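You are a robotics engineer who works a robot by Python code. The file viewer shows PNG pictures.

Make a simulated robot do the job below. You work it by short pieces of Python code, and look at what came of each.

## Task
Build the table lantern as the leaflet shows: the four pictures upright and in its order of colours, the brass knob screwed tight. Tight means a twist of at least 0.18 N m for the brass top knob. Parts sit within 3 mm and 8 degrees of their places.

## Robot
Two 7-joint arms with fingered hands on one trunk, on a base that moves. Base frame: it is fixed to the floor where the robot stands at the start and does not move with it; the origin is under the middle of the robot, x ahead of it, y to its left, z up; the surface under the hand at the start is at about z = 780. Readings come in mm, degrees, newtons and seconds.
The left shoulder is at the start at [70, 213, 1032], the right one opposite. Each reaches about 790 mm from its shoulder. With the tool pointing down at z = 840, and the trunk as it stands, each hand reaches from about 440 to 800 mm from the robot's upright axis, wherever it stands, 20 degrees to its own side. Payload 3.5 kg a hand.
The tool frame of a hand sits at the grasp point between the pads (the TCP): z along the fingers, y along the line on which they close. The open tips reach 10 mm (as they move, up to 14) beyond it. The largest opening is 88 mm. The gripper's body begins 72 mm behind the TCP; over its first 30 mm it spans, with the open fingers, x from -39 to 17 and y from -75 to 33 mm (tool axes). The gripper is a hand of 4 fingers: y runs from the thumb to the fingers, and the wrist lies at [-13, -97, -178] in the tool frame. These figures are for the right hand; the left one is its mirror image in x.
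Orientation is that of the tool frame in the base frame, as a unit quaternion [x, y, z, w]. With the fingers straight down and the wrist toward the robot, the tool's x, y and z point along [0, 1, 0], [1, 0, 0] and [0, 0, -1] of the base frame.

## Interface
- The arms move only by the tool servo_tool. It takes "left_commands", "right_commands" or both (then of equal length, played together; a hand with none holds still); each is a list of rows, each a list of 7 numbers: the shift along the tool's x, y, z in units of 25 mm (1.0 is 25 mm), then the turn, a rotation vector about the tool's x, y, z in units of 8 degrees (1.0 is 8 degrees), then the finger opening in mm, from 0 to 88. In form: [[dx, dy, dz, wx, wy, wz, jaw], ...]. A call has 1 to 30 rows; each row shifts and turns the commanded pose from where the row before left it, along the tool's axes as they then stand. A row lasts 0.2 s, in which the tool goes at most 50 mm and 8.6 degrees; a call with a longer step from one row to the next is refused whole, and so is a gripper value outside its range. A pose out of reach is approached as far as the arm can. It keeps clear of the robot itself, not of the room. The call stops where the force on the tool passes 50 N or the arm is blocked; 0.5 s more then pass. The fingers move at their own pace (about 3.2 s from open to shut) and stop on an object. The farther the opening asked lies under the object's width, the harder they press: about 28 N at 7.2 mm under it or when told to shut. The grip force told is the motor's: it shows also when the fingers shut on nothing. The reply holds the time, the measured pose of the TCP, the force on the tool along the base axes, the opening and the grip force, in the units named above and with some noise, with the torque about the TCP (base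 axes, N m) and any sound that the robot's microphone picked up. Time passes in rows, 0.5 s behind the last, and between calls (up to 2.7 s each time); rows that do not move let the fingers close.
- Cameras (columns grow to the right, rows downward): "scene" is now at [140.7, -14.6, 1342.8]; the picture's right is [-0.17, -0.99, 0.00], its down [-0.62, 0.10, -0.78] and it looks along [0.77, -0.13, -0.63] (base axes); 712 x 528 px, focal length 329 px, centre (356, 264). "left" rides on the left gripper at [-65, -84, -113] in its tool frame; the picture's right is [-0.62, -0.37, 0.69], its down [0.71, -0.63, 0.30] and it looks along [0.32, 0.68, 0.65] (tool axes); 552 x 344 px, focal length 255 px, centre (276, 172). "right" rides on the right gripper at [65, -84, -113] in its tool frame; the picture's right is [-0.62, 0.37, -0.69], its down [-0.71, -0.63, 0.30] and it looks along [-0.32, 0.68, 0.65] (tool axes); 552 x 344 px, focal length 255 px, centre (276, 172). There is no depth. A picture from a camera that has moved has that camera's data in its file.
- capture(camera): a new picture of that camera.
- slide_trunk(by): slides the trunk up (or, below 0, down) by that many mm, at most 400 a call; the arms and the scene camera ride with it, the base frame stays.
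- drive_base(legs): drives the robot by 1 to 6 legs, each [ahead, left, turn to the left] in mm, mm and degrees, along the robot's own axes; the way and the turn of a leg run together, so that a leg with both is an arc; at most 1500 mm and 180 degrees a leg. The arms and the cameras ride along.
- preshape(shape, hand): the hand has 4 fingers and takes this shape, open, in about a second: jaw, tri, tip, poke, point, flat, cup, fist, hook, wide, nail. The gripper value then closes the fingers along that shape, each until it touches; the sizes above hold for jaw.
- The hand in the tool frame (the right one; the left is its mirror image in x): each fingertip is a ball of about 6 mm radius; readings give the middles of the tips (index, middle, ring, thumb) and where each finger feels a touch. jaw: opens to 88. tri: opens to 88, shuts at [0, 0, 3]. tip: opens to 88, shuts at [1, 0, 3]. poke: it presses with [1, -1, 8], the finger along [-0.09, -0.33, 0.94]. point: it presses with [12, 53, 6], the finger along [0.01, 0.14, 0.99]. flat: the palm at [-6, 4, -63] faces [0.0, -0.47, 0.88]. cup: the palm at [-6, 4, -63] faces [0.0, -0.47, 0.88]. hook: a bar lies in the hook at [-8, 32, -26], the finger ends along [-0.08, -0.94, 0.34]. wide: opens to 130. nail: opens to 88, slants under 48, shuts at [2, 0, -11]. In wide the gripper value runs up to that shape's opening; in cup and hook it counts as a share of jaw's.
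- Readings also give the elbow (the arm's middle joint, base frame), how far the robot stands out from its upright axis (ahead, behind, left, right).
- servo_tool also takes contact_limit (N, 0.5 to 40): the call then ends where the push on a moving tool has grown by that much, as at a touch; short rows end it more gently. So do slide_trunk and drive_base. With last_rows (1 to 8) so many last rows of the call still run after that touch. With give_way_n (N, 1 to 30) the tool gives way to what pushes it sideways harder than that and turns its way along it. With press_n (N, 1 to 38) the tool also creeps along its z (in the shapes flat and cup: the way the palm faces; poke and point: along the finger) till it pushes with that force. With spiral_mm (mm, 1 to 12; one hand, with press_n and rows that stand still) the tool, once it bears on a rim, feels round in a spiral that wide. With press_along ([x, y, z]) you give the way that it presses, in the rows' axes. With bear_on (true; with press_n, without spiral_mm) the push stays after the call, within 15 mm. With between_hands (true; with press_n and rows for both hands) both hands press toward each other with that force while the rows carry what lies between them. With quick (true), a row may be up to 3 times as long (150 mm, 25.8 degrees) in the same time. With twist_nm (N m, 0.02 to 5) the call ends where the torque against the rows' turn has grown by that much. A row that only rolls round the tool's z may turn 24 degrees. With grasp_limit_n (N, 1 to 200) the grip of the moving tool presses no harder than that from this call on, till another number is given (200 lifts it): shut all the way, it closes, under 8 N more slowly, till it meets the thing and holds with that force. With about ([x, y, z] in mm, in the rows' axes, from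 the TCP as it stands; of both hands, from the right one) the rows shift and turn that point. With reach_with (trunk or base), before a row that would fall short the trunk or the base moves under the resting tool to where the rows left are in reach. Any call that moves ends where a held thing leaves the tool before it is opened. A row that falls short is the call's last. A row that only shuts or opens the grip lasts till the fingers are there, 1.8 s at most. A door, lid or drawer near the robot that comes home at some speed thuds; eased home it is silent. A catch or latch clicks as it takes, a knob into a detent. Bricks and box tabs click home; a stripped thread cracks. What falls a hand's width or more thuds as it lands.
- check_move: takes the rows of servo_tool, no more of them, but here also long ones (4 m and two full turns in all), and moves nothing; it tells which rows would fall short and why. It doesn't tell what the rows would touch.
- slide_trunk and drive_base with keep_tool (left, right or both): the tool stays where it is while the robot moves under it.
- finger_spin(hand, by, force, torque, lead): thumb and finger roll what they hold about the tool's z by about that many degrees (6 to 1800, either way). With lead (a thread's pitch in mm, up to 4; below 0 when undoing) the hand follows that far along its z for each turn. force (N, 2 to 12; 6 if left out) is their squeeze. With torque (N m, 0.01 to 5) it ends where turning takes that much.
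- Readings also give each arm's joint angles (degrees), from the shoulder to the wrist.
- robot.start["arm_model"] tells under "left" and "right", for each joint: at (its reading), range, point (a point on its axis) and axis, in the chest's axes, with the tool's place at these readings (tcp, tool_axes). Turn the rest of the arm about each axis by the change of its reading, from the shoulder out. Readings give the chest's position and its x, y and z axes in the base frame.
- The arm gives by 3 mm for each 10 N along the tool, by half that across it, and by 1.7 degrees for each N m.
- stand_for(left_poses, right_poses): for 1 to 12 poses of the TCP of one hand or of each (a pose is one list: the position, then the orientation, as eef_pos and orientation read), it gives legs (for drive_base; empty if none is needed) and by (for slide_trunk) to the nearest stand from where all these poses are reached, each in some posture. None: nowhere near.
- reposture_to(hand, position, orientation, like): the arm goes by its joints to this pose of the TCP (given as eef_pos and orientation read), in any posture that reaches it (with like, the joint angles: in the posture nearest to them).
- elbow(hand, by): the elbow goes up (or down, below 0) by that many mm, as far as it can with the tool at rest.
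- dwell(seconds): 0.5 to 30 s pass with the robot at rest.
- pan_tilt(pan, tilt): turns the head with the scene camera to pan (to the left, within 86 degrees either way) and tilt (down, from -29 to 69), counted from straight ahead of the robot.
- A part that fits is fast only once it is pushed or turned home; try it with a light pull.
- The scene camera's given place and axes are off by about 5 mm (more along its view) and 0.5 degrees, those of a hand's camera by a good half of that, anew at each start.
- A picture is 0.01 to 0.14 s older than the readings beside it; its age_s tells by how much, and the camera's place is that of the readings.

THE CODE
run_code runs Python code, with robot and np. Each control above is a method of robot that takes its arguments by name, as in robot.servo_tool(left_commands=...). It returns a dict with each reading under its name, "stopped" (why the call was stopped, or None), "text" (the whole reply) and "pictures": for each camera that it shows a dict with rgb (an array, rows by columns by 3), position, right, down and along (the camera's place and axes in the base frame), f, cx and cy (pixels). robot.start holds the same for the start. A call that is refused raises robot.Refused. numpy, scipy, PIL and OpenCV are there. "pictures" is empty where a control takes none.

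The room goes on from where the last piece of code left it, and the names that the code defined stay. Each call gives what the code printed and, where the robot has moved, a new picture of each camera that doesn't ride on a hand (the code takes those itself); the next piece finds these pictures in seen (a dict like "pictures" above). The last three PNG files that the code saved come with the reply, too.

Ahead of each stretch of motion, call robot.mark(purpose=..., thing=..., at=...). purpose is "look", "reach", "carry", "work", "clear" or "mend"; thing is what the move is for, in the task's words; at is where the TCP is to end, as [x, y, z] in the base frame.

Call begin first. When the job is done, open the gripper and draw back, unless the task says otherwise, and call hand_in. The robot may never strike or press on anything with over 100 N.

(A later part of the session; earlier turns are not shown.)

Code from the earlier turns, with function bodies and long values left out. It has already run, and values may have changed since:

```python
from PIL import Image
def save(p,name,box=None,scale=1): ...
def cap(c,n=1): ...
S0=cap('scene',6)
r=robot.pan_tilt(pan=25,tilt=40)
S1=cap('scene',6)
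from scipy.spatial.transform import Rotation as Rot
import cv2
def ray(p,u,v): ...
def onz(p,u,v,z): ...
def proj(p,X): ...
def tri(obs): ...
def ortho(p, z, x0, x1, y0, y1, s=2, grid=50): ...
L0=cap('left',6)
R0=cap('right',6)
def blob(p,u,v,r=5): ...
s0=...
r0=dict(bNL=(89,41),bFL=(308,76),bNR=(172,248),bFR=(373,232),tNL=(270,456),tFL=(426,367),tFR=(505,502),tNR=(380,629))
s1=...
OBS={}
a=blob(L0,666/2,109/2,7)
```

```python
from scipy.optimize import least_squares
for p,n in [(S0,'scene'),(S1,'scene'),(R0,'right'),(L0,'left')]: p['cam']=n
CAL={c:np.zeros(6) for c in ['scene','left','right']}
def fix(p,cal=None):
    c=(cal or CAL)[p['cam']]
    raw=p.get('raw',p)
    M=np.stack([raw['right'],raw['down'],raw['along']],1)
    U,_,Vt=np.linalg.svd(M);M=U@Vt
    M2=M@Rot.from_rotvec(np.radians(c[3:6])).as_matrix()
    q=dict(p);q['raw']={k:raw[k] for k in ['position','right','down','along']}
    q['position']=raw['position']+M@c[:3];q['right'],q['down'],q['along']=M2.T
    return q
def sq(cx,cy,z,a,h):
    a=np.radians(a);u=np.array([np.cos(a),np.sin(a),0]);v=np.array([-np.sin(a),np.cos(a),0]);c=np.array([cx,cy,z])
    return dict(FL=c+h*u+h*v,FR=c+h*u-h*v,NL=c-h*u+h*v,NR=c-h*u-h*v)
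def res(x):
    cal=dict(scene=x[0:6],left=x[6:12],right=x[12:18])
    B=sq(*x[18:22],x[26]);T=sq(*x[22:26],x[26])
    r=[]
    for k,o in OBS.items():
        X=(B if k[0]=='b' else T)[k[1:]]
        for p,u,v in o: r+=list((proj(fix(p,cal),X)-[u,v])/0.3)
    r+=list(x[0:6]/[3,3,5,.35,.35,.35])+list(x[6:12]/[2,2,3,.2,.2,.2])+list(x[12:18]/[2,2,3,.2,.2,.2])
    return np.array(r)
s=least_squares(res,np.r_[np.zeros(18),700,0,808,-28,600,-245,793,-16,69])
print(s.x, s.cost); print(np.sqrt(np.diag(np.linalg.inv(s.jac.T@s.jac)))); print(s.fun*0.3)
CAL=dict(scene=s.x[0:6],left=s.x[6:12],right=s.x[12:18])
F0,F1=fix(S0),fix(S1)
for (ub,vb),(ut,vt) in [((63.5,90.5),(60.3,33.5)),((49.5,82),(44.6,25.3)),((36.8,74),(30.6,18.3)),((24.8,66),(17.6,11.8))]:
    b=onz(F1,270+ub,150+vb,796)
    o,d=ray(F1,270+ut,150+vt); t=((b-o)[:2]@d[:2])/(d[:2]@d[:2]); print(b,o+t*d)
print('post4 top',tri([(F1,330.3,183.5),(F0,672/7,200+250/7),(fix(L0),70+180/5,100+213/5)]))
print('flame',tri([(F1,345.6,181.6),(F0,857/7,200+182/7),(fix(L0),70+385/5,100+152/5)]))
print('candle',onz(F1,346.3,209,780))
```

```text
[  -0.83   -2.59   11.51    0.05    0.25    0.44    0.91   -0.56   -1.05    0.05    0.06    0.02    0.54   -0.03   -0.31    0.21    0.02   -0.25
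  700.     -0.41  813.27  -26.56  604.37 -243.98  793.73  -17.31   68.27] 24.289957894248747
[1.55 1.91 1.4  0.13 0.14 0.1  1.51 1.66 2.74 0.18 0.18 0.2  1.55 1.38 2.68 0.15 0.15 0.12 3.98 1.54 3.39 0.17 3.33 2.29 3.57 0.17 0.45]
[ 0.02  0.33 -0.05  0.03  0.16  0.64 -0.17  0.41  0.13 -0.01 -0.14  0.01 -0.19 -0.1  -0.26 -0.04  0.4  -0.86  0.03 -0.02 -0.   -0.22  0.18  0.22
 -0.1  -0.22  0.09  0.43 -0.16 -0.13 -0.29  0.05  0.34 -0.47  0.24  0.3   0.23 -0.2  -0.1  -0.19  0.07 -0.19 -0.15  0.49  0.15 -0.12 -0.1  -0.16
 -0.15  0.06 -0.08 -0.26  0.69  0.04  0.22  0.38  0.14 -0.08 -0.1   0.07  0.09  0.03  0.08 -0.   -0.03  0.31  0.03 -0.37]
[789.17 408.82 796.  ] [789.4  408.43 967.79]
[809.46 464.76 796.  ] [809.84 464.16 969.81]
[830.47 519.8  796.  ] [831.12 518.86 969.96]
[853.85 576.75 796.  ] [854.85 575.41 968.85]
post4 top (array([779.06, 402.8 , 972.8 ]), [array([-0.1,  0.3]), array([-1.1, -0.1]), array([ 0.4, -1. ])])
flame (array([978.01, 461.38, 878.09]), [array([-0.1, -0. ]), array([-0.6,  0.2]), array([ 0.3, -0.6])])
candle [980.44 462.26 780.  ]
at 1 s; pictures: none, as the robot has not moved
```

```python
AM=robot.start['arm_model']
def fk(h,q):
    m=AM[h];R=np.eye(3);t=np.zeros(3);pts=[]
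    for i in range(7):
        a=np.array(m['axis'][i]);a/=np.linalg.norm(a);p=np.array(m['point'][i])
        pts.append(R@p+t)
        Ri=Rot.from_rotvec(a*np.radians(q[i]-m['at'][i])).as_matrix()
        t=R@(p-Ri@p)+t;R=R@Ri
    return R@np.array(m['tcp'])+t,R@np.array(m['tool_axes']).T,np.array(pts)
def Rz(a): return Rot.from_euler('z',a,degrees=True).as_matrix()
RD=np.array([[0,1,0],[1,0,0],[0,0,-1.]])
def Rdown(yaw): return Rz(yaw)@RD
def ik(h,P,R,stand,q0=None,w=0.02):
    x,y,hd,cz=stand
    Pc=Rz(-hd)@(np.array(P,float)-[x,y,cz]);Rc=Rz(-hd)@R
    rg=np.array(AM[h]['range']);q0=np.array(AM[h]['at'] if q0 is None else q0,float)
    q0=np.clip(q0,rg[:,0]+.1,rg[:,1]-.1)
    def f(q):
        p,r,_=fk(h,q)
        mar=np.minimum(q-rg[:,0],rg[:,1]-q)
        return np.r_[p-Pc,Rot.from_matrix(r@Rc.T).as_rotvec()*300,w*0.1*(q-q0),w*np.clip(20-mar,0,None)]
    s=least_squares(f,q0,bounds=(rg[:,0],rg[:,1]),max_nfev=60)
    return s.x,np.linalg.norm(s.fun[:6]),np.minimum(s.x-rg[:,0],rg[:,1]-s.x).min()
def T(u,v,z=0): return Rz(-21)@np.array([u,v,z],float)
B=sq(700,0,813,-26.5,68.3)
poses=[('p4',[783,405,935],-21),('p1',[850,573,935],-21),('p1up',[850,573,1030],-21),('cand',[978,461,845],-21),('candover',[700,0,1070],-26)]+[(k,B[k]+[0,0,140],-26.5) for k in B]
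for (u,v,hd,cz) in [(70,430,-21,1032),(70,430,-21,1150),(70,400,-21,1150),(100,380,-21,1200)]:
    st=(*T(u,v)[:2],hd,cz);print('stand',u,v,np.array(st))
    for n,P,yw in poses:
        q,e,m=ik('left',P,Rdown(yw),st);print('  ',n,q.round(0),round(e,1),round(m))
```

```text
stand 70 430 [ 219.45  376.35  -21.   1032.  ]
   p4 [160.  -5. -11. 116. -12.  -8.  -1.] 0.0 10
   p1 [154.  14. -33. 100. -24. -17. -20.] 0.0 16
   p1up [159.   8. -39.  91. -34. -30. -10.] 0.0 11
   cand [121.  18.  -4.  62.  -7. -23. -14.] 0.0 41
   candover [138. -23.  55.  47.  55. -33. -13.] 56.0 0
   FL [120. -23.  44.  37.  47. -28. -18.] 31.8 0
   FR [ 87. -23. 137.  36.  52.  62. -85.] 100.0 0
   NL [138. -15.  57.  78.  54. -17.   1.] 0.0 8
   NR [118. -23.  88.  56.  76.   8. -16.] 55.0 0
stand 70 430 [ 219.45  376.35  -21.   1150.  ]
   p4 [143.   6.  -2. 118.  -0.  12.  -6.] 0.0 26
   p1 [143.  29. -20. 103. -11.  -2. -33.] 0.0 27
   p1up [152.  16. -32. 101. -23. -13. -22.] 0.0 18
   cand [104.  18.  -2.  54.  -9. -14. -14.] 0.0 41
   candover [114. -23.  85.  39.  74.   7. -32.] 34.8 0
   FL [101. -23.  60.  29.  55.  -5. -34.] 23.2 0
   FR [ 73. -23. 130.  39.  34.  62. -96.] 84.3 0
   NL [121. -15.  58.  81.  56.   2.   3.] 0.0 8
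   NR [ 90. -23. 101.  54.  76.  40. -29.] 47.4 0
stand 70 400 [ 208.7   348.35  -21.   1150.  ]
   p4 [143.  10.  -5. 117.  -2.  11. -12.] 0.0 27
   p1 [143.  32. -22.  98. -13.  -6. -35.] 0.0 27
   p1up [151.  20. -33.  97. -23. -16. -25.] 0.0 19
   cand [102.  22.  -1.  49. -11. -17. -16.] 0.0 45
   candover [117. -23.  76.  39.  72.  -3. -30.] 16.3 0
   FL [104. -23.  47.  31.  49. -16. -26.] 6.9 0
   FR [  73.  -23.  133.   37.   34.   64. -100.] 63.5 0
   NL [126. -13.  51.  89.  48.   0.   8.] 0.0 10
   NR [ 92. -23.  99.  53.  79.  37. -26.] 26.0 0
stand 100 380 [ 229.54  318.92  -21.   1200.  ]
   p4 [137.  15.  -8. 121.  -6.  21. -18.] 0.0 23
   p1 [140.  40. -22.  99. -14.  -1. -43.] 0.0 30
   p1up [150.  27. -34. 102. -21. -10. -34.] 0.0 20
   cand [ 98.  25.  -2.  52. -14. -10. -18.] 0.0 48
   candover [122. -20.  62.  61.  62.  -8. -10.] 0.0 3
   FL [104. -15.  50.  52.  47.  -3. -19.] 0.0 8
   FR [  68.  -23.  130.   39.   30.   66. -102.] 34.7 0
   NL [122. -11.  50.  98.  49.  11.  12.] 0.0 12
   NR [ 84. -23. 100.  58.  83.  47. -22.] 7.3 0
at 1 s; pictures: none, as the robot has not moved
```

```python
FR0=fix(R0)
for n,a,b in [('green TL',(310+101/7,175+183/7),(543/2,40/2)),('green TR',(310+436/7,175+214/7),(607/2,175/2)),('blue TR',(310+580/7,175+123/7),(666/2,206/2)),('blue TL',(310+260/7,175+96/7),(611/2,91/2)),('red TL',(310+601/7,175+126/7),(669/2,214/2))]:
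    X,e=tri([(F0,*a),(FR0,*b)]);print(n,X,Rz(21)@X,e)
rp=[('green',T(865,185,925),-21),('blue',T(925,130,925),-21),('red',T(925,0,925),-21),('blueup',T(925,130,1100),-21),('frame',[604,-244,840],-17),
    ('far',(B['FL']+B['FR'])/2+[0,0,310],-26.5),('near',(B['NL']+B['NR'])/2+[0,0,310],-26.5),('nearlo',(B['NL']+B['NR'])/2+[0,0,140],-26.5),
    ('left',(B['FL']+B['NL'])/2+[0,0,310],63.5),('leftlo',(B['FL']+B['NL'])/2+[0,0,140],63.5),('right',(B['FR']+B['NR'])/2+[0,0,310],63.5)]
for (u,v,hd,cz) in [(150,300,-21,1180),(200,290,-21,1180)]:
    st=(*T(u,v)[:2],hd,cz);print('stand',u,v,np.array(st))
    for n,P,yw in poses:
        q,e,m=ik('left',P,Rdown(yw),st);print('  ',n,q.round(0),round(e,1),round(m))
    for n,P,yw in rp:
        q,e,m=ik('right',P,Rdown(yw),st);print('  R',n,q.round(0),round(e,1),round(m))
```

```text
green TL [883.84 -64.43 951.07] [848.23 256.59 951.07] [array([ 0.1, -0.3]), array([-0.4,  0.2])]
green TR [ 842.94 -176.48  949.79] [850.19 137.32 949.79] [array([ 0.1, -0.3]), array([-0.4,  0. ])]
blue TR [ 860.64 -230.35  969.8 ] [886.02  93.37 969.8 ] [array([-0.2,  0. ]), array([0.2, 0.2])]
blue TL [ 941.35 -130.29  951.14] [925.52 215.71 951.14] [array([ 0.2, -0.3]), array([-0.5,  0. ])]
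red TL [ 861.51 -238.26  967.56] [889.68  86.3  967.56] [array([-0.2,  0. ]), array([0.2, 0.2])]
stand 150 300 [ 247.55  226.32  -21.   1180.  ]
   p4 [149.  29. -23. 125. -12.  16. -38.] 0.0 19
   p1 [149.  46. -37.  94. -21. -11. -50.] 0.0 21
   p1up [151.  30. -52.  94. -38. -18. -35.] 0.0 19
   cand [104.  36.  -7.  58. -20. -12. -27.] 0.0 56
   candover [144.  -8.  50.  97.  43. -11.  11.] 0.0 15
   FL [125.  -6.  34.  89.  31.   1.   1.] 0.0 17
   FR [108. -19.  61.  60.  58.   4. -12.] 0.0 4
   NL [137.  -5.  42. 123.  38.  16.  21.] 0.0 18
   NR [119. -16.  67.  99.  67.  12.  20.] 0.0 7
  R green [104.  -5.  18.  45.  20. -20. -10.] 0.0 18
  R blue [ 88.  -3.  -3.  11.  -0. -38.   4.] 21.5 9
  R red [ 88.  10.   8.  11.  -0. -38. -13.] 27.8 9
  R blueup [104.  -3.  -1.  11.  -0. -54.   3.] 23.0 9
  R frame [122.  28.  -3. 108.  -8.  21. -34.] 0.0 36
  R far [148.  -4.  33.  90.  35. -22.   7.] 0.0 19
  R near [153.  10.  60. 118.  60. -13.  19.] 0.0 17
  R nearlo [134.  -4.  46. 124.  51.  14.  34.] 0.0 19
  R left [141.   3.  23.  81. -26. -46. -48.] 0.0 26
  R leftlo [124.  -2.  17.  85. -26. -26. -60.] 0.0 21
  R right [148.  17.  11.  91. -28. -51. -62.] 0.0 22
stand 200 290 [ 290.64  199.06  -21.   1180.  ]
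   p4 [150.  26. -36. 133. -25.  18. -46.] 0.0 11
   p1 [150.  44. -51.  99. -33.  -9. -51.] 0.0 20
   p1up [151.  29. -63.  99. -49. -16. -38.] 0.0 19
   cand [113.  39. -13.  72. -22.  -6. -34.] 0.0 57
   candover [149.  -6.  54. 110.  44.  -8.  18.] 0.0 17
   FL [131.  -5.  35. 103.  31.   8.   8.] 0.0 18
   FR [114. -16.  61.  79.  59.   8.   1.] 0.0 7
   NL [139.  -6.  46. 134.  44.  21.  32.] 0.0 10
   NR [125. -19.  68. 110.  68.  11.  33.] 0.0 4
  R green [115.  -4.  18.  69.  19.  -8.  -3.] 0.0 19
  R blue [104.  -3.   6.  44.   7. -23.  -3.] 0.0 20
  R red [102.  12.   5.  40.   0. -26. -13.] 0.0 35
  R blueup [121.  -3.   6.  42.   8. -42.  -3.] 0.0 20
  R frame [125.  29.  -7. 119. -12.  29. -39.] 0.0 25
  R far [152.   1.  43. 101.  44. -17.  10.] 0.0 18
  R near [154.  10.  70. 126.  66. -15.  28.] 0.0 16
  R nearlo [131.  -5.  58. 132.  64.  16.  46.] 0.0 12
  R left [149.   3.  25.  95. -24. -39. -48.] 0.0 21
  R leftlo [130.  -3.  19.  99. -24. -18. -61.] 0.0 20
  R right [154.  26.  22. 106.  -6. -47. -72.] 0.0 16
at 1 s; pictures: none, as the robot has not moved
```

```python
robot.mark(purpose='reach',thing='posts (working stand at the table)',at=[777,227,1054])
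r=robot.slide_trunk(by=130); print(r['stopped'],r['left_eef_pos'],r['chest position'])
S2=cap('scene',4);S2['cam']='scene';L2=cap('left',4);L2['cam']='left';R2=cap('right',4);R2['cam']='right'
# arc leg: body-frame way whose arc ends at the stand
th=np.radians(-21);V=np.array([[np.sin(th),-(1-np.cos(th))],[1-np.cos(th),np.sin(th)]])/th
d=np.linalg.solve(V,T(185,285)[:2]);print(d)
r=robot.drive_base(legs=[[float(d[0]),float(d[1]),-21]]); print(r['text'])
r=robot.pan_tilt(pan=8,tilt=52)
_cap=cap
def cap(c,n=4):
    p=_cap(c,n);p['cam']=c;return p
S3=cap('scene');L3=cap('left');R3=cap('right')
save(S3,'a.png',None,2);save(L3,'b.png',None,2);save(R3,'c.png',None,2)
```

```text
None [459.2, 204.8, 1053.0] [3.4, -0.1, 1161.0]
[235.15 247.9 ]
t: 5.9
left_eef_pos: [772.8, 223.8, 1054.6]
left_orientation: [0.825, 0.566, 0.001, 0.0]
left_wrist_force: [0.2, -0.2, -0.2]
left_moment: [-0.02, -0.01, -0.02]
left_width: 87.4
left_gripper_force: 0.0
left_shape: jaw
left_fingertips: [[-4.5, 49.1, 1.9], [9.5, 49.8, 3.6], [23.2, 50.1, -0.9], [0.5, -49.1, 1.5]]
left_joint angles: [169.0, 2.4, 0.5, 130.9, 2.0, -1.1, -1.5]
left_elbow: [499.1, 353.0, 1445.2]
right_eef_pos: [705.0, -160.2, 1171.1]
right_orientation: [0.825, 0.566, 0.001, 0.0]
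right_wrist_force: [0.2, -0.2, -0.5]
right_moment: [0.0, 0.02, 0.0]
right_width: 87.6
right_gripper_force: 0.0
right_shape: jaw
right_fingertips: [[5.1, 49.0, 2.1], [-9.0, 50.5, 3.3], [-22.3, 49.5, 0.4], [-1.0, -49.6, 1.2]]
right_joint angles: [168.4, 4.2, 10.0, 103.7, 11.6, -27.9, -1.9]
right_elbow: [340.1, -71.9, 1445.2]
trunk travel left (down, up): [-725.0, 115.0]
robot x, y, heading: [276.6, 196.0, -21.1]
stands out: [594.0, 265.0, 270.0, 284.0]
chest position: [273.1, 197.0, 1161.2]
chest axes: [[0.933, -0.3598, -0.0007], [0.3598, 0.933, 0.0013], [0.0002, -0.0015, 1.0]]
head pan, tilt: [25.0, 40.1]
at 7 s; pictures: scene, a.png, b.png, c.png
```

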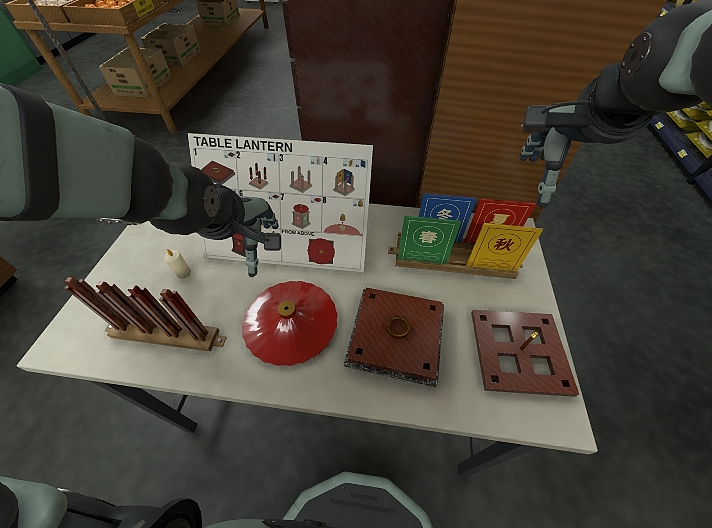

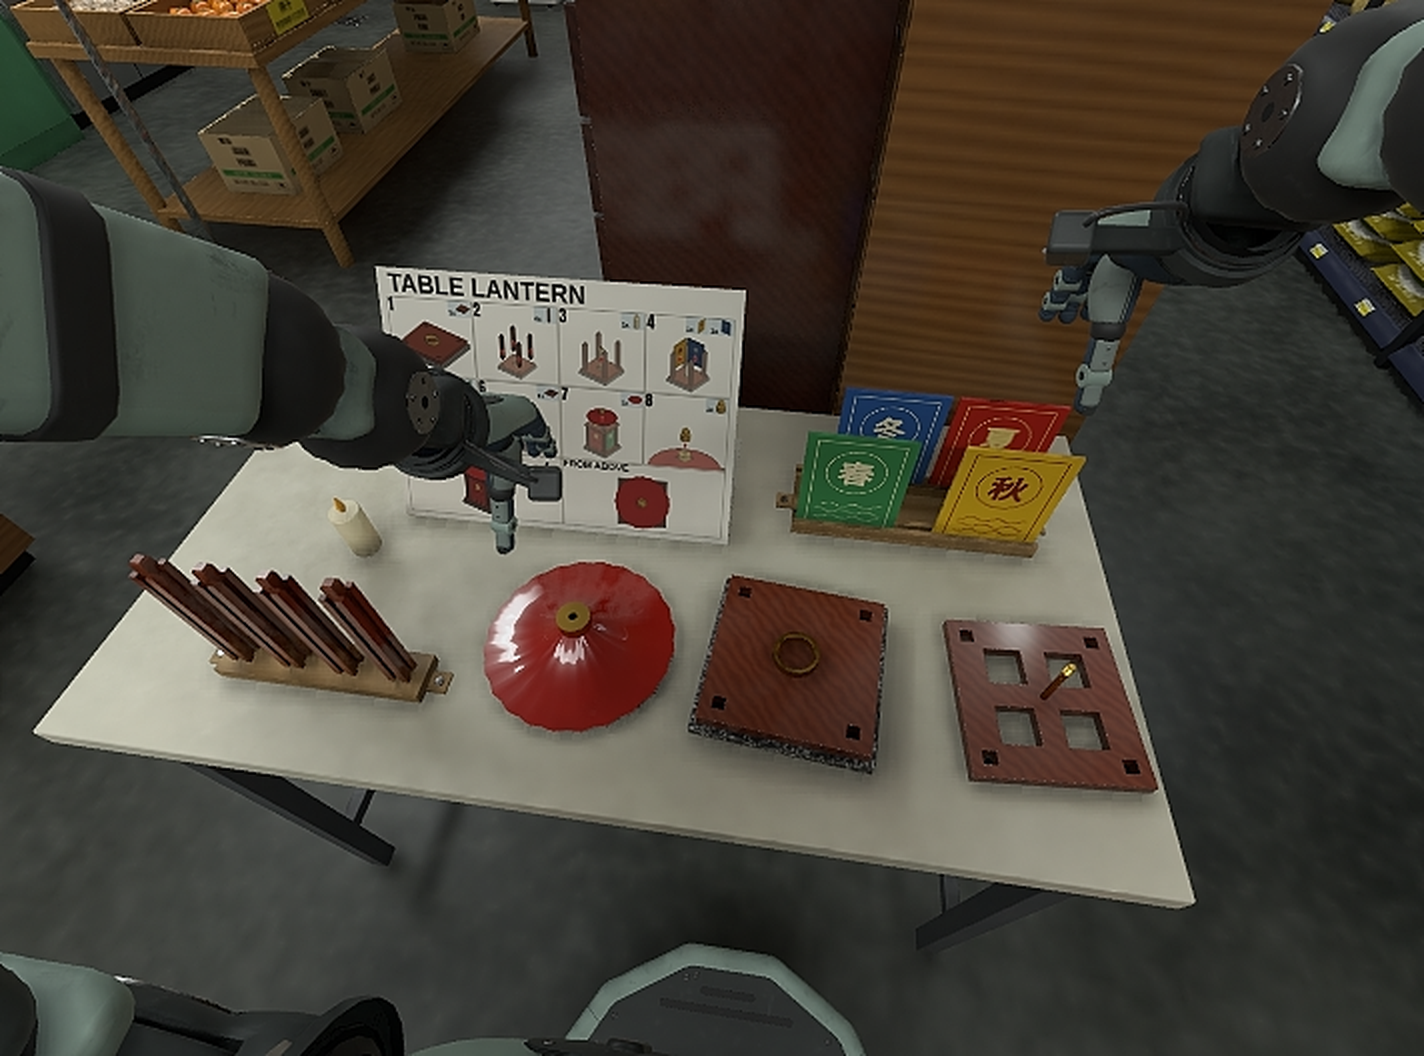

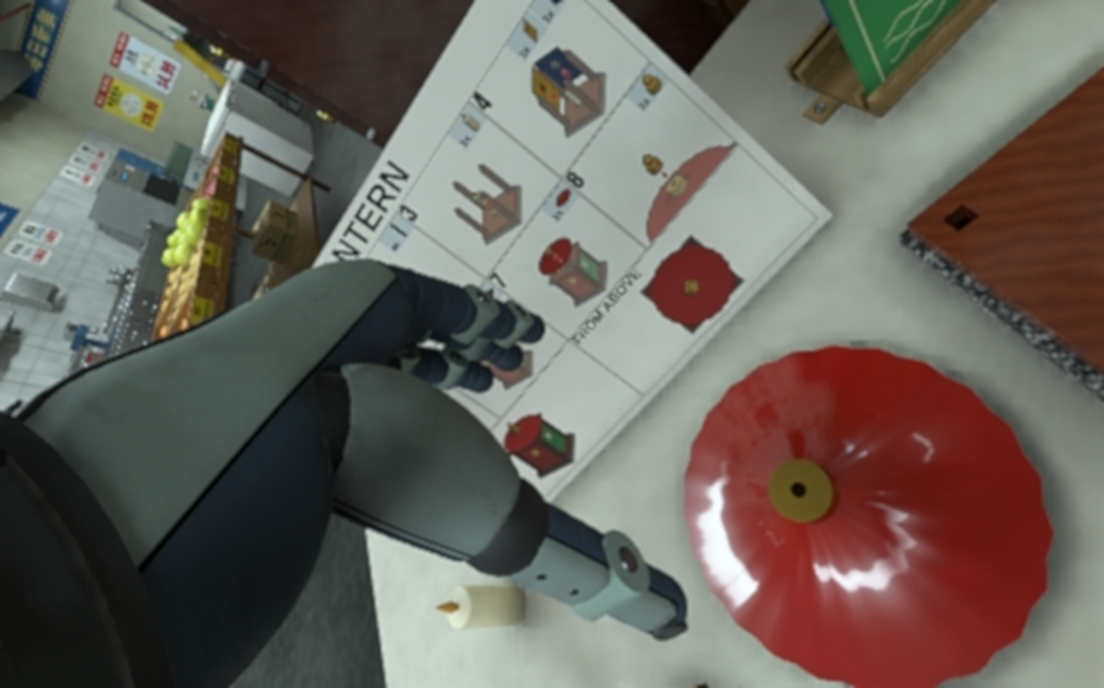

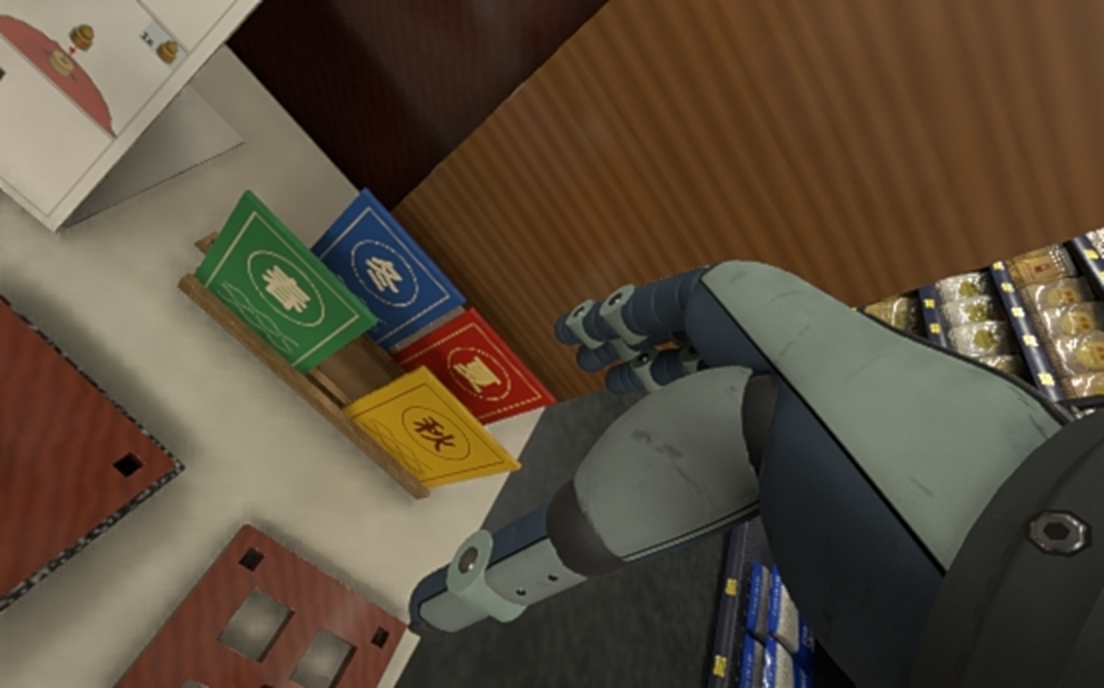

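```python
save(S3,'a.png',(50,230,240,365),7);save(S2,'b.png',(250,170,390,300),8);save(L2,'c.png',None,2)
```

```text
at 7 s; pictures: a.png, b.png, c.png
```

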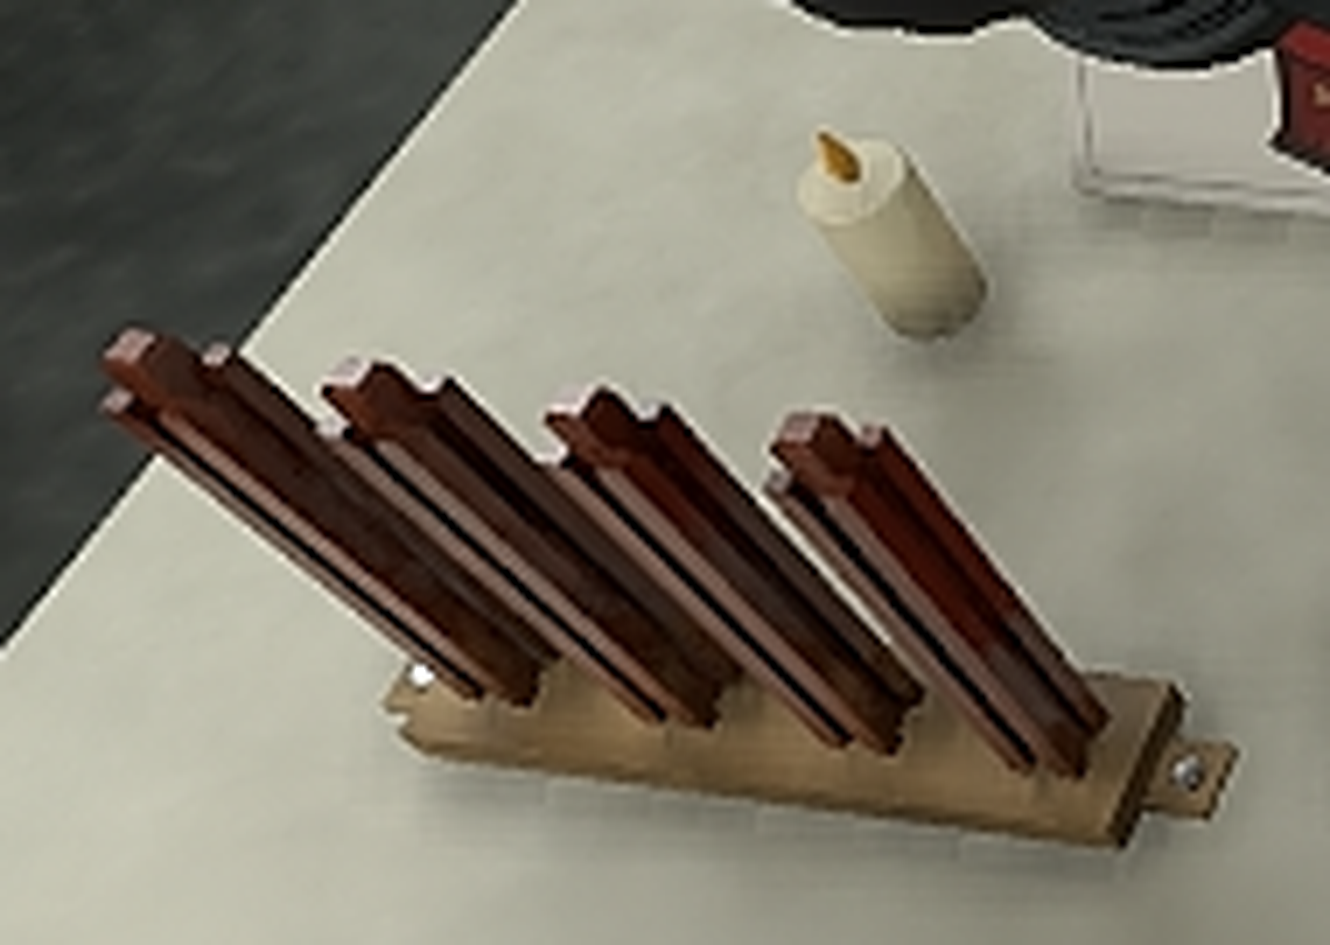

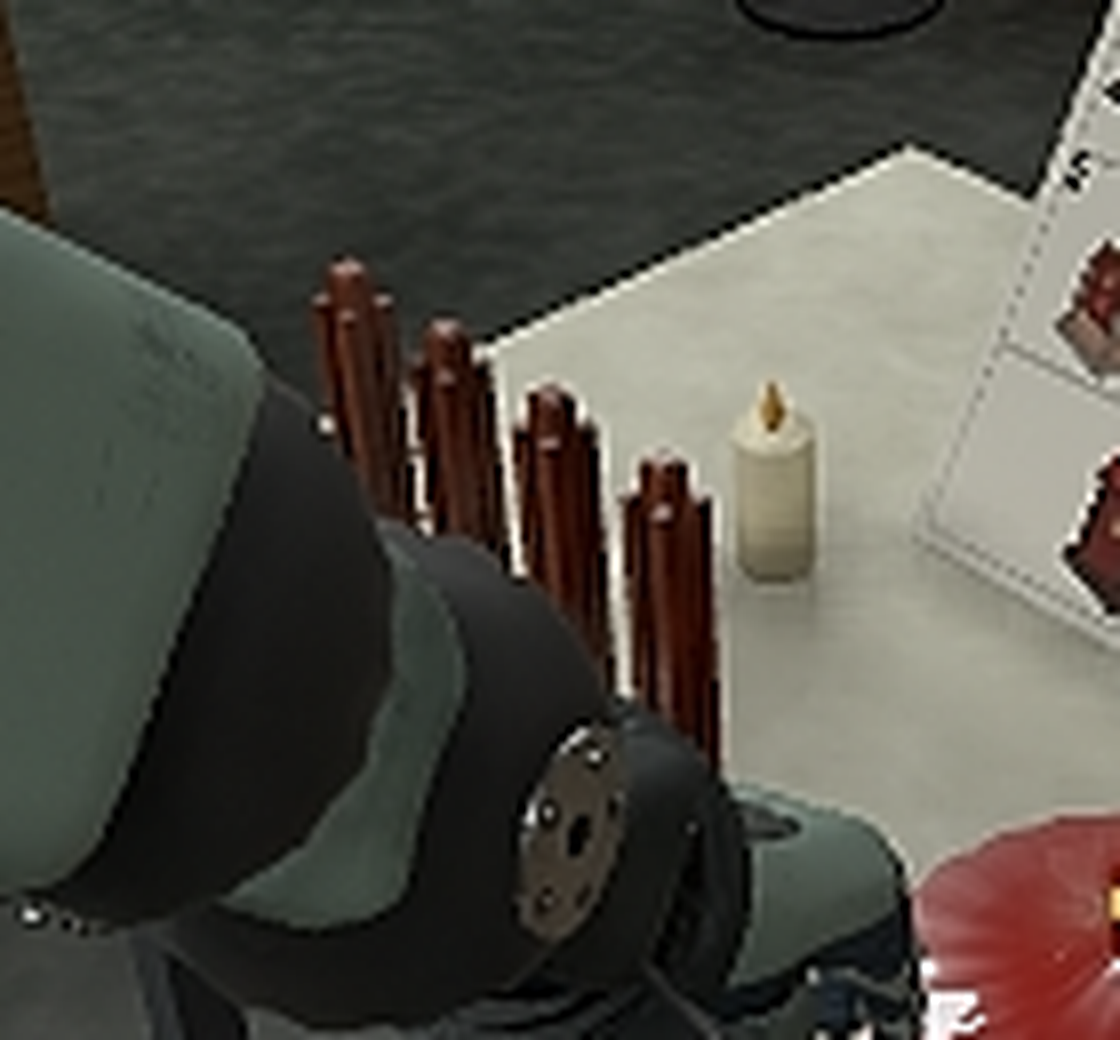

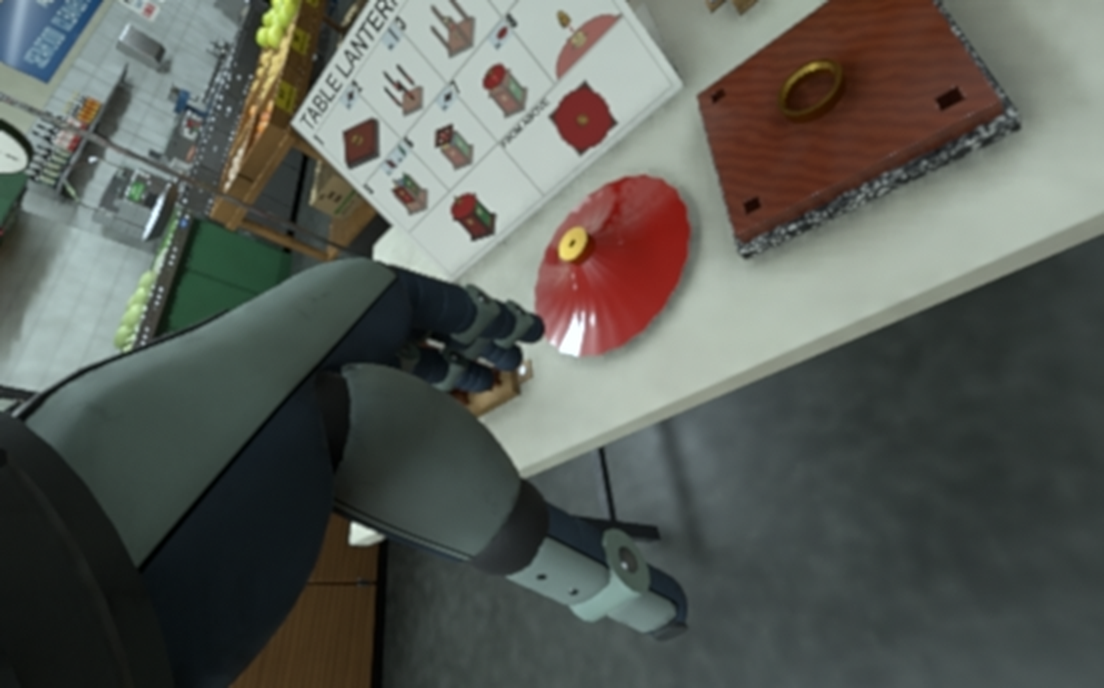

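```python
PICS=dict(S0=S0,S1=S1,S2=S2,S3=S3,R0=R0,R2=R2,R3=R3,L0=L0,L2=L2,L3=L3)
def patch(p,X,half=14,s=6,yaw=0):
    g=(np.arange(int(2*half*s))+.5)/s-half
    A,Bv=np.meshgrid(-g,-g,indexing='ij')
    W=np.asarray(X,float)+A[...,None]*Rz(yaw)[:,0]+Bv[...,None]*Rz(yaw)[:,1]
    uv=proj(p,W).astype(np.float32)-.5
    return cv2.remap(p['rgb'],uv[...,0],uv[...,1],cv2.INTER_LINEAR),W
def hole(p,X,yaw=0,half=12,ch=0,rad=None):
    p=fix(p);X=np.array(X,float)
    for it in range(4):
        im,W=patch(p,X,half,6,yaw);w=im[...,ch].astype(float)
        bg=np.median(np.concatenate([w[0],w[-1],w[:,0],w[:,-1]]));lo=np.percentile(w,12 if rad is None else 3)
        m=np.clip((bg-0.25*(bg-lo)-w)/(0.4*(bg-lo)+1e-6),0,1)
        X=(W*m[...,None]).sum((0,1))/m.sum()
    return proj(p,X),patch(p,X,14,4,yaw)[0],m.sum()/36
Tf=sq(604.4,-244,793.7,-17.3,68.3)
vis=dict(S0='all',S1='all',S2='all',S3='all',R0='all',R2='all',R3=['bFR','tFL','tFR'],L0=['bNL'],L2=['bFL','bNL','bNR'],L3=['bFL'])
keys=['bFL','bFR','bNL','bNR','tFL','tFR','tNL','tNR']
OB={};rows=[]
for n,p in PICS.items():
    row=[]
    for k in keys:
        if vis[n]=='all' or k in vis[n]:
            uv,im,ar=hole(p,(B if k[0]=='b' else Tf)[k[1:]],-26.5 if k[0]=='b' else -17.3);OB[k,n]=uv
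            im=im.copy();cv2.putText(im,f'{n}{k} {ar**.5:.1f}',(0,10),0,.35,(255,255,0),1)
        else: im=np.zeros((112,112,3),np.uint8)
        row.append(im)
    rows.append(np.hstack(row))
save(np.vstack(rows),'a.png');save(R2,'b.png',None,2)
print(tri([(fix(L3),399,245),(fix(L2),286,121.5),(fix(S3),286,308.5)]))
```

```text
(array([788.48, 221.88, 839.73]), [array([0.6, 0.1]), array([0.1, 0.2]), array([-0.2, -0.5])])
at 7 s; pictures: a.png, b.png
```

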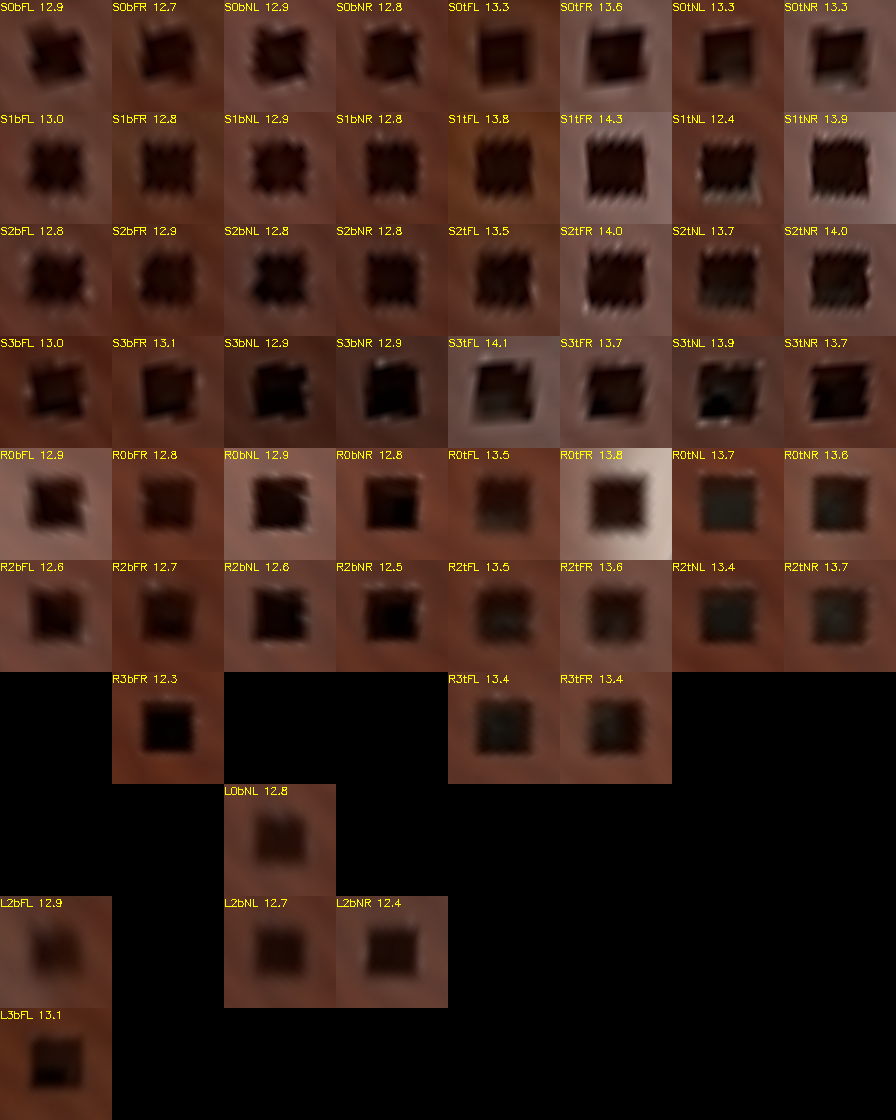

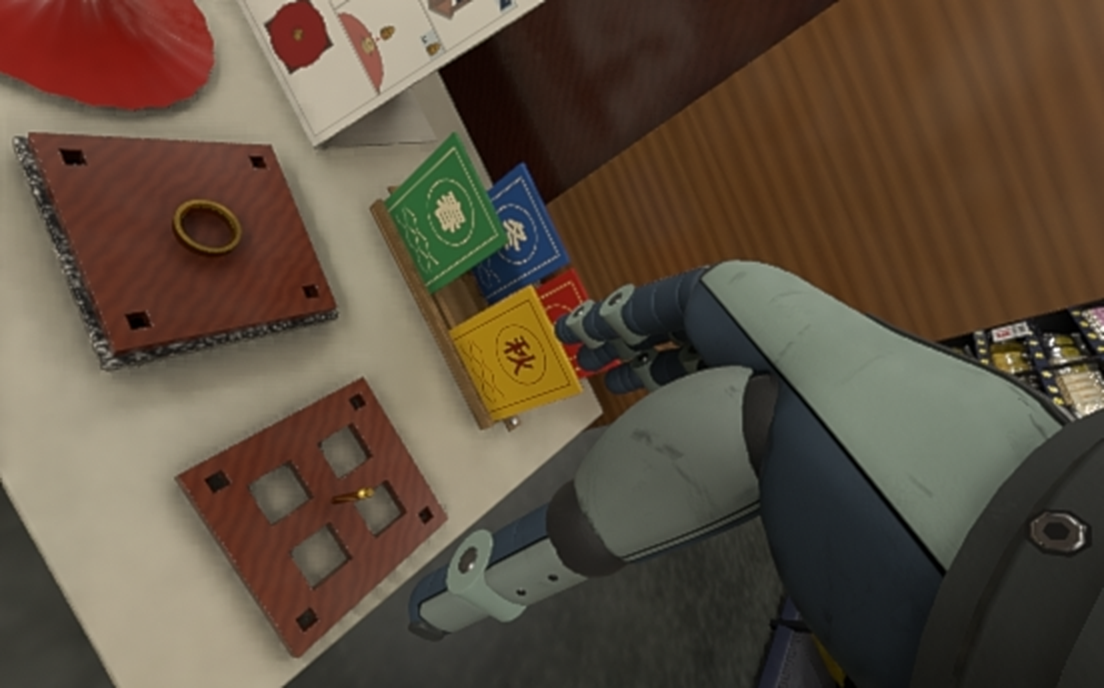

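```python
for n in ['S0','S1','S2','S3','L0','L2','L3']:
    uv,im,ar=hole(PICS[n],[788.5,221.9,839.7],0,9,0,1);OB['roof',n]=uv
FREE=dict(roof=np.array([788.5,221.9,839.7]),flame=np.array([978,461,878.]),lfBR=np.array([890,25,781.]))
OB['flame','S1']=(345.6,181.6);OB['flame','S0']=(857/7,200+182/7);OB['flame','L0']=(147,130.4);OB['flame','S3']=(50+821/7,230+131/7);OB['flame','S2']=(250+771/8,170+381/8);OB['flame','L3']=(218.3,304)
OB['lfBR','L3']=(416,108);OB['lfBR','L2']=(341,43.5);OB['lfBR','R2']=(157,73.5);OB['lfBR','R3']=(27,116);OB['lfBR','S3']=(364,272);OB['lfBR','S0']=(240+277/5,245+70/5);OB['lfBR','S1']=(355+873/7,105+1092/7)
def bundle(show=True):
    names=list(PICS);fk_=list(FREE)
    def res(x):
        cal=dict(scene=x[0:6],left=x[6:12],right=x[12:18])
        Bq=sq(*x[18:22],x[26]);Tq=sq(*x[22:26],x[26]);o=27
        F={k:x[o+3*i:o+3*i+3] for i,k in enumerate(fk_)};o+=3*len(fk_)
        P={};r=[]
        for i,n in enumerate(names):
            c=PICS[n]['cam'];P[n]=fix(PICS[n],{c:cal[c]+x[o+6*i:o+6*i+6]})
        for (k,n),uv in OB.items():
            X=F[k] if k in F else (Bq if k[0]=='b' else Tq)[k[1:]]
            r+=list((proj(P[n],X)-uv)/(0.5 if (k in F and k!='roof') else 0.2))
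        r+=list(x[0:6]/[3,3,8,.35,.35,.35])+list(x[6:12]/[2,2,4,.2,.2,.2])+list(x[12:18]/[2,2,4,.2,.2,.2])
        r+=list(x[o:]/np.tile([.3,.3,.3,.04,.04,.04],len(names)))
        return np.array(r)
    x0=np.r_[CAL['scene'],CAL['left'],CAL['right'],700,0,812,-26.5,604,-244,793,-17,68.3,np.concatenate([FREE[k] for k in fk_]),np.zeros(6*len(names))]
    s=least_squares(res,x0,loss='soft_l1',f_scale=2);sd=np.sqrt(np.diag(np.linalg.inv(s.jac.T@s.jac)))
    x=s.x;print('cost',s.cost,len(OB)*2)
    for n,a,b in [('scene',0,6),('left',6,12),('right',12,18),('base',18,22),('top',22,27)]+[(k,27+3*i,30+3*i) for i,k in enumerate(fk_)]: print(n,x[a:b],'+-',sd[a:b])
    if show:
        for i,k in enumerate(OB):
            if np.abs(s.fun[2*i:2*i+2]).max()>2: print(k,s.fun[2*i:2*i+2])
        print(x[27+3*len(fk_):].reshape(-1,6))
    return x
x=bundle()
```

```text
cost 23.569876192939507 152
scene [-1.65 -0.11 10.62  0.31  0.18  0.36] +- [1.06 1.46 1.46 0.08 0.08 0.07]
left [ 0.82 -0.05  0.62  0.04  0.12 -0.09] +- [1.25 1.22 1.42 0.12 0.11 0.1 ]
right [ 0.11 -1.65  0.68  0.11 -0.12 -0.33] +- [1.29 0.99 1.31 0.09 0.11 0.08]
base [700.31   0.88 812.85 -26.64] +- [0.88 0.91 1.64 0.1 ]
top [ 604.65 -242.42  794.03  -17.23   67.99] +- [0.79 0.76 1.68 0.1  0.11]
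roof [789.85 222.35 837.67] +- [1.12 1.17 1.79]
flame [987.89 468.6  873.98] +- [2.63 2.19 2.5 ]
lfBR [882.55  28.56 783.85] +- [1.31 1.15 2.01]
('tNL', 'S1') [0.15 2.44]
[[-0.   -0.    0.02  0.    0.01  0.01]
 [-0.05 -0.01 -0.01  0.01 -0.   -0.  ]
 [ 0.01 -0.01  0.07  0.01 -0.   -0.  ]
 [ 0.03  0.03 -0.06 -0.01  0.   -0.  ]
 [ 0.07 -0.18  0.01  0.02  0.01  0.01]
 [-0.31  0.24 -0.16 -0.02 -0.07 -0.03]
 [ 0.22 -0.09  0.16  0.    0.05  0.01]
 [-0.06 -0.06  0.    0.    0.   -0.01]
 [ 0.03 -0.11 -0.08  0.02  0.01 -0.01]
 [ 0.04  0.18  0.08 -0.02 -0.01  0.01]]
at 7 s; pictures: none, as the robot has not moved
```

```python
CAL=dict(scene=x[0:6],left=x[6:12],right=x[12:18])
BY=-26.64;B=sq(700.3,0.9,812.5,BY,68);Tf=sq(604.65,-242.4,793.5,-17.23,68)
crops=dict(S3=(50,230,7),S2=(250,170,8),S1=(270,150,10),S0=(0,200,7))
po={'S3':[dict(t=(130,347),NL=(118,402),FR=(216,353)),dict(t=(347,374),NL=(331,428),FR=(429,385)),dict(t=(570,402),NL=(549,457),FR=(650,408)),dict(t=(795,430),NL=(776,480),FR=(871,434))],
'S2':[dict(t=(348,268),NL=(320,300),NR=(347,315),FR=(384,301)),dict(t=(447,328),NL=(418,362),NR=(448,376),FR=(484,363)),dict(t=(550,392),NL=(521,428),NR=(549,442),FR=(588,426)),dict(t=(664,461),NL=(630,499),NR=(662,513),FR=(702,498))],
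'S1':[dict(t=(176,118),NL=(141,164),NR=(175,183),FR=(224,164)),dict(t=(306,182),NL=(266,232),FR=(356,230)),dict(t=(446,250),NL=(406,305),NR=(447,323),FR=(500,303)),dict(t=(603,331),NL=(555,385),NR=(598,401),FR=(656,382))],
'S0':[dict(t=(152,178),NL=(133,228),NR=(178,232),FR=(230,204)),dict(t=(320,198),NL=(298,247),FR=(394,223)),dict(t=(490,220),NL=(465,268),FR=(563,246)),dict(t=(668,242),NL=(639,295),FR=(738,265))]}
FP={n:fix(PICS[n]) for n in po}
def res(x):
    r=[]
    for n in po:
        cx,cy,sc=crops[n]
        for i,d in enumerate(po[n]):
            c=np.r_[x[:2],0]+Rz(x[2])@[0,(1.5-i)*x[3],0]
            Q=sq(c[0],c[1],x[5],x[2],x[6]);Q['t']=np.r_[c[:2],x[4]]
            for k,(u,v) in d.items(): r+=list(proj(FP[n],Q[k])-[cx+u/sc,cy+v/sc])
    return np.array(r)
s=least_squares(res,[820,490,-21,60,970,955,8]);print(s.x,s.fun.std(),np.sqrt(np.diag(np.linalg.inv(s.jac.T@s.jac)))*.3)
PX=s.x;POST=[np.r_[PX[:2],0]+Rz(PX[2])@[0,(1.5-i)*PX[3],0] for i in range(4)];print(POST)
def overlay(p,segs,box,scale,name=None,col=(0,255,0),raw=False):
    q=p if raw else fix(p)
    im=np.array(Image.fromarray(p['rgb']).crop(box).resize((int((box[2]-box[0])*scale),int((box[3]-box[1])*scale)),Image.BICUBIC))
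    im=(255*(im/255.)**0.7).astype(np.uint8)
    for a,b in segs:
        A=(proj(q,a)-box[:2])*scale-.5;Bq=(proj(q,b)-box[:2])*scale-.5
        cv2.line(im,tuple(np.round(A*16).astype(int).tolist()),tuple(np.round(Bq*16).astype(int).tolist()),col,1,cv2.LINE_AA,4)
    if name: save(im,name)
    return im
def boxsegs(c,R,hx,hy,z0,z1):
    P=lambda a,b,z:np.asarray(c,float)+R@[a*hx,b*hy,z]
    cs=[(1,1),(1,-1),(-1,-1),(-1,1)];S=[]
    for i in range(4):
        a,b=cs[i];a2,b2=cs[(i+1)%4]
        S+=[(P(a,b,z0),P(a2,b2,z0)),(P(a,b,z1),P(a2,b2,z1)),(P(a,b,z0),P(a,b,z1))]
    return S
sg=[]
for c in POST: sg+=boxsegs(c,Rz(PX[2]),11,11,796,PX[5])+boxsegs(c,Rz(PX[2]),6,6,PX[5],PX[4])
overlay(S3,sg,(55,265,235,360),7,'a.png');
```

```text
[822.67 495.35 -21.39  60.21 969.74 956.05   8.4 ] 0.23647633767626547 [0.41 0.31 0.1  0.13 0.35 0.33 0.07]
[array([855.62, 579.44,   0.  ]), array([833.66, 523.38,   0.  ]), array([811.69, 467.32,   0.  ]), array([789.73, 411.26,   0.  ])]
at 7 s; pictures: a.png
```

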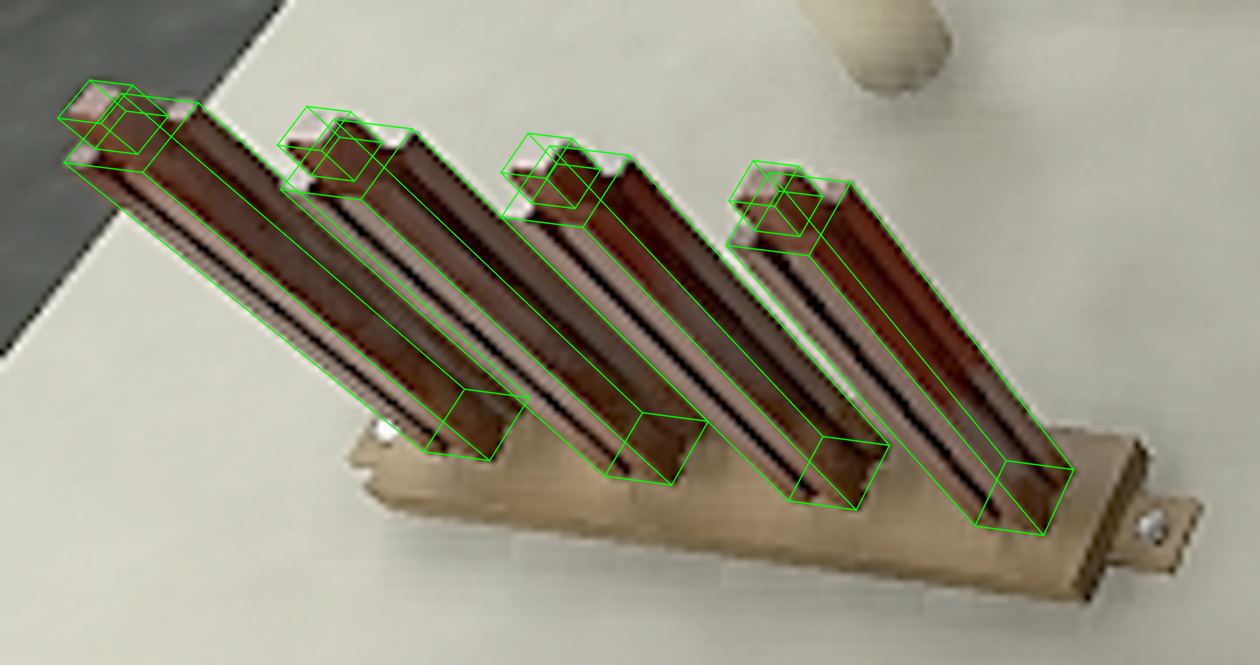

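```python
from scipy.spatial.transform import Slerp
ST={'r':r}
def pose(h,r=None):
    r=r or ST['r'];return np.array(r[h+'_eef_pos'],float),Rot.from_quat(r[h+'_orientation']).as_matrix()
JAW=dict(left=88,right=88)
def torows(P0,R0,seq):
    rows=[];P,R=P0,R0
    for Pn,Rn,j in seq:
        rows.append([*(R.T@(Pn-P)/25),*(np.degrees(Rot.from_matrix(R.T@Rn).as_rotvec())/8),j]);P,R=Pn,Rn
    return [[float(v) for v in r] for r in rows]
def plan(h,wps,R=None,jaw=None,v=40,w=7,blend=30,rot=(0,1),nmin=2,start=None,n=None):
    P0,R0=start or pose(h);R=R0 if R is None else R;jaw=JAW[h] if jaw is None else jaw
    W=[P0]+[np.array(p,float) for p in wps];pts=[W[0]]
    for i in range(1,len(W)-1):
        a,b,c=W[i-1],W[i],W[i+1];la,lc=np.linalg.norm(a-b),np.linalg.norm(c-b)
        da=min(blend,la*.5);dc=min(blend,lc*.5)
        A=b+(a-b)/la*da;C=b+(c-b)/lc*dc
        pts+=[(1-t)**2*A+2*t*(1-t)*b+t*t*C for t in np.linspace(0,1,12)]
    pts.append(W[-1]);pts=np.array(pts)
    sl=np.r_[0,np.cumsum(np.linalg.norm(np.diff(pts,axis=0),axis=1)+1e-9)];L=sl[-1]
    rv=Rot.from_matrix(R0.T@R).as_rotvec();ang=np.degrees(np.linalg.norm(rv))/(rot[1]-rot[0])
    def prof(n):
        k=np.arange(n);u=np.minimum(1,np.minimum(k+1,n-k)/3.);return u/u.sum()
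    if n is None:
        n=nmin
        while prof(n).max()*L>v or prof(n).max()*ang>w: n+=1
    seq=[]
    for f in np.cumsum(prof(n)):
        P=np.array([np.interp(f*L,sl,pts[:,k]) for k in range(3)]);g=np.clip((f-rot[0])/(rot[1]-rot[0]),0,1)
        seq.append((P,R0@Rot.from_rotvec(rv*g).as_matrix(),jaw))
    return torows(P0,R0,seq)
def ypr(R):
    yaw=np.degrees(np.arctan2(R[1,1],R[0,1]));return np.array([yaw,*np.degrees(R[:2,2])])
def rep(h,r=None):
    r=r or ST['r'];P,R=pose(h,r)
    print(h,'t',r['t'],'pos',P,'yaw/lean',ypr(R),'F',r[h+'_wrist_force'],'M',r[h+'_moment'],'w',r[h+'_width'],'g',r[h+'_gripper_force'],'stopped:',r['stopped'])
    known=set(robot.start.keys())
    for k in r:
        if k not in known: print('   ',k,':',r[k])
def servo(h,rows,**kw):
    r=robot.servo_tool(**{h+'_commands':rows},**kw);ST['r']=r;JAW[h]=rows[-1][6];rep(h);return r
def go(h,wps,R=None,jaw=None,v=40,w=7,blend=30,rot=(0,1),nmin=2,check=False,**kw):
    rows=plan(h,wps,R,jaw,v,w,blend,rot,nmin)
    if check: print(len(rows),robot.check_move(**{h+'_commands':rows})['text']);return
    return servo(h,rows,**kw)
def mark(p,t,at): robot.mark(purpose=p,thing=t,at=[float(a) for a in at])
Z=np.array([0,0,1.])
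PY=-21.4
go('left',[POST[3]+Z*1020,POST[3]+Z*995],Rdown(PY),46,check=True)
mark('reach','first post',POST[3]+Z*935)
r=robot.preshape(shape='tri',hand='left');ST['r']=r;print(r['left_fingertips'])
r=go('left',[POST[3]+Z*1020,POST[3]+Z*995],Rdown(PY),46);print(r['left_fingertips'],list(r['pictures']))
L4=cap('left');S4=cap('scene')
overlay(L4,sg,(200,100,552,344),4,'a.png');save(L4,'b.png',None,2)
```

```text
8 every row is in reach
left fingertips at the last pose, as now bent (base frame): [[832.0, 389.0, 994.0], [838.0, 402.0, 993.0], [843.0, 415.0, 996.0], [742.0, 430.0, 995.0]]
[[-7.0, 49.3, 2.0], [7.5, 50.6, 3.4], [21.0, -5.8, -44.3], [0.5, -49.1, 1.5]]
left t 10.1 pos [790.6 412.8 994.8] yaw/lean [-21.1   0.    0. ] F [0.0, 0.0, 1.1] M [0.02, -0.01, -0.02] w 46.4 g 0.0 stopped: None
    left joints allow a turn about the tool's z of : [190.0, -60.0]
[[-7.0, 29.6, 3.8], [6.4, 28.5, 2.8], [20.5, -5.7, -47.0], [0.2, -29.2, 2.7]] []
at 10 s; pictures: scene, a.png, b.png
```

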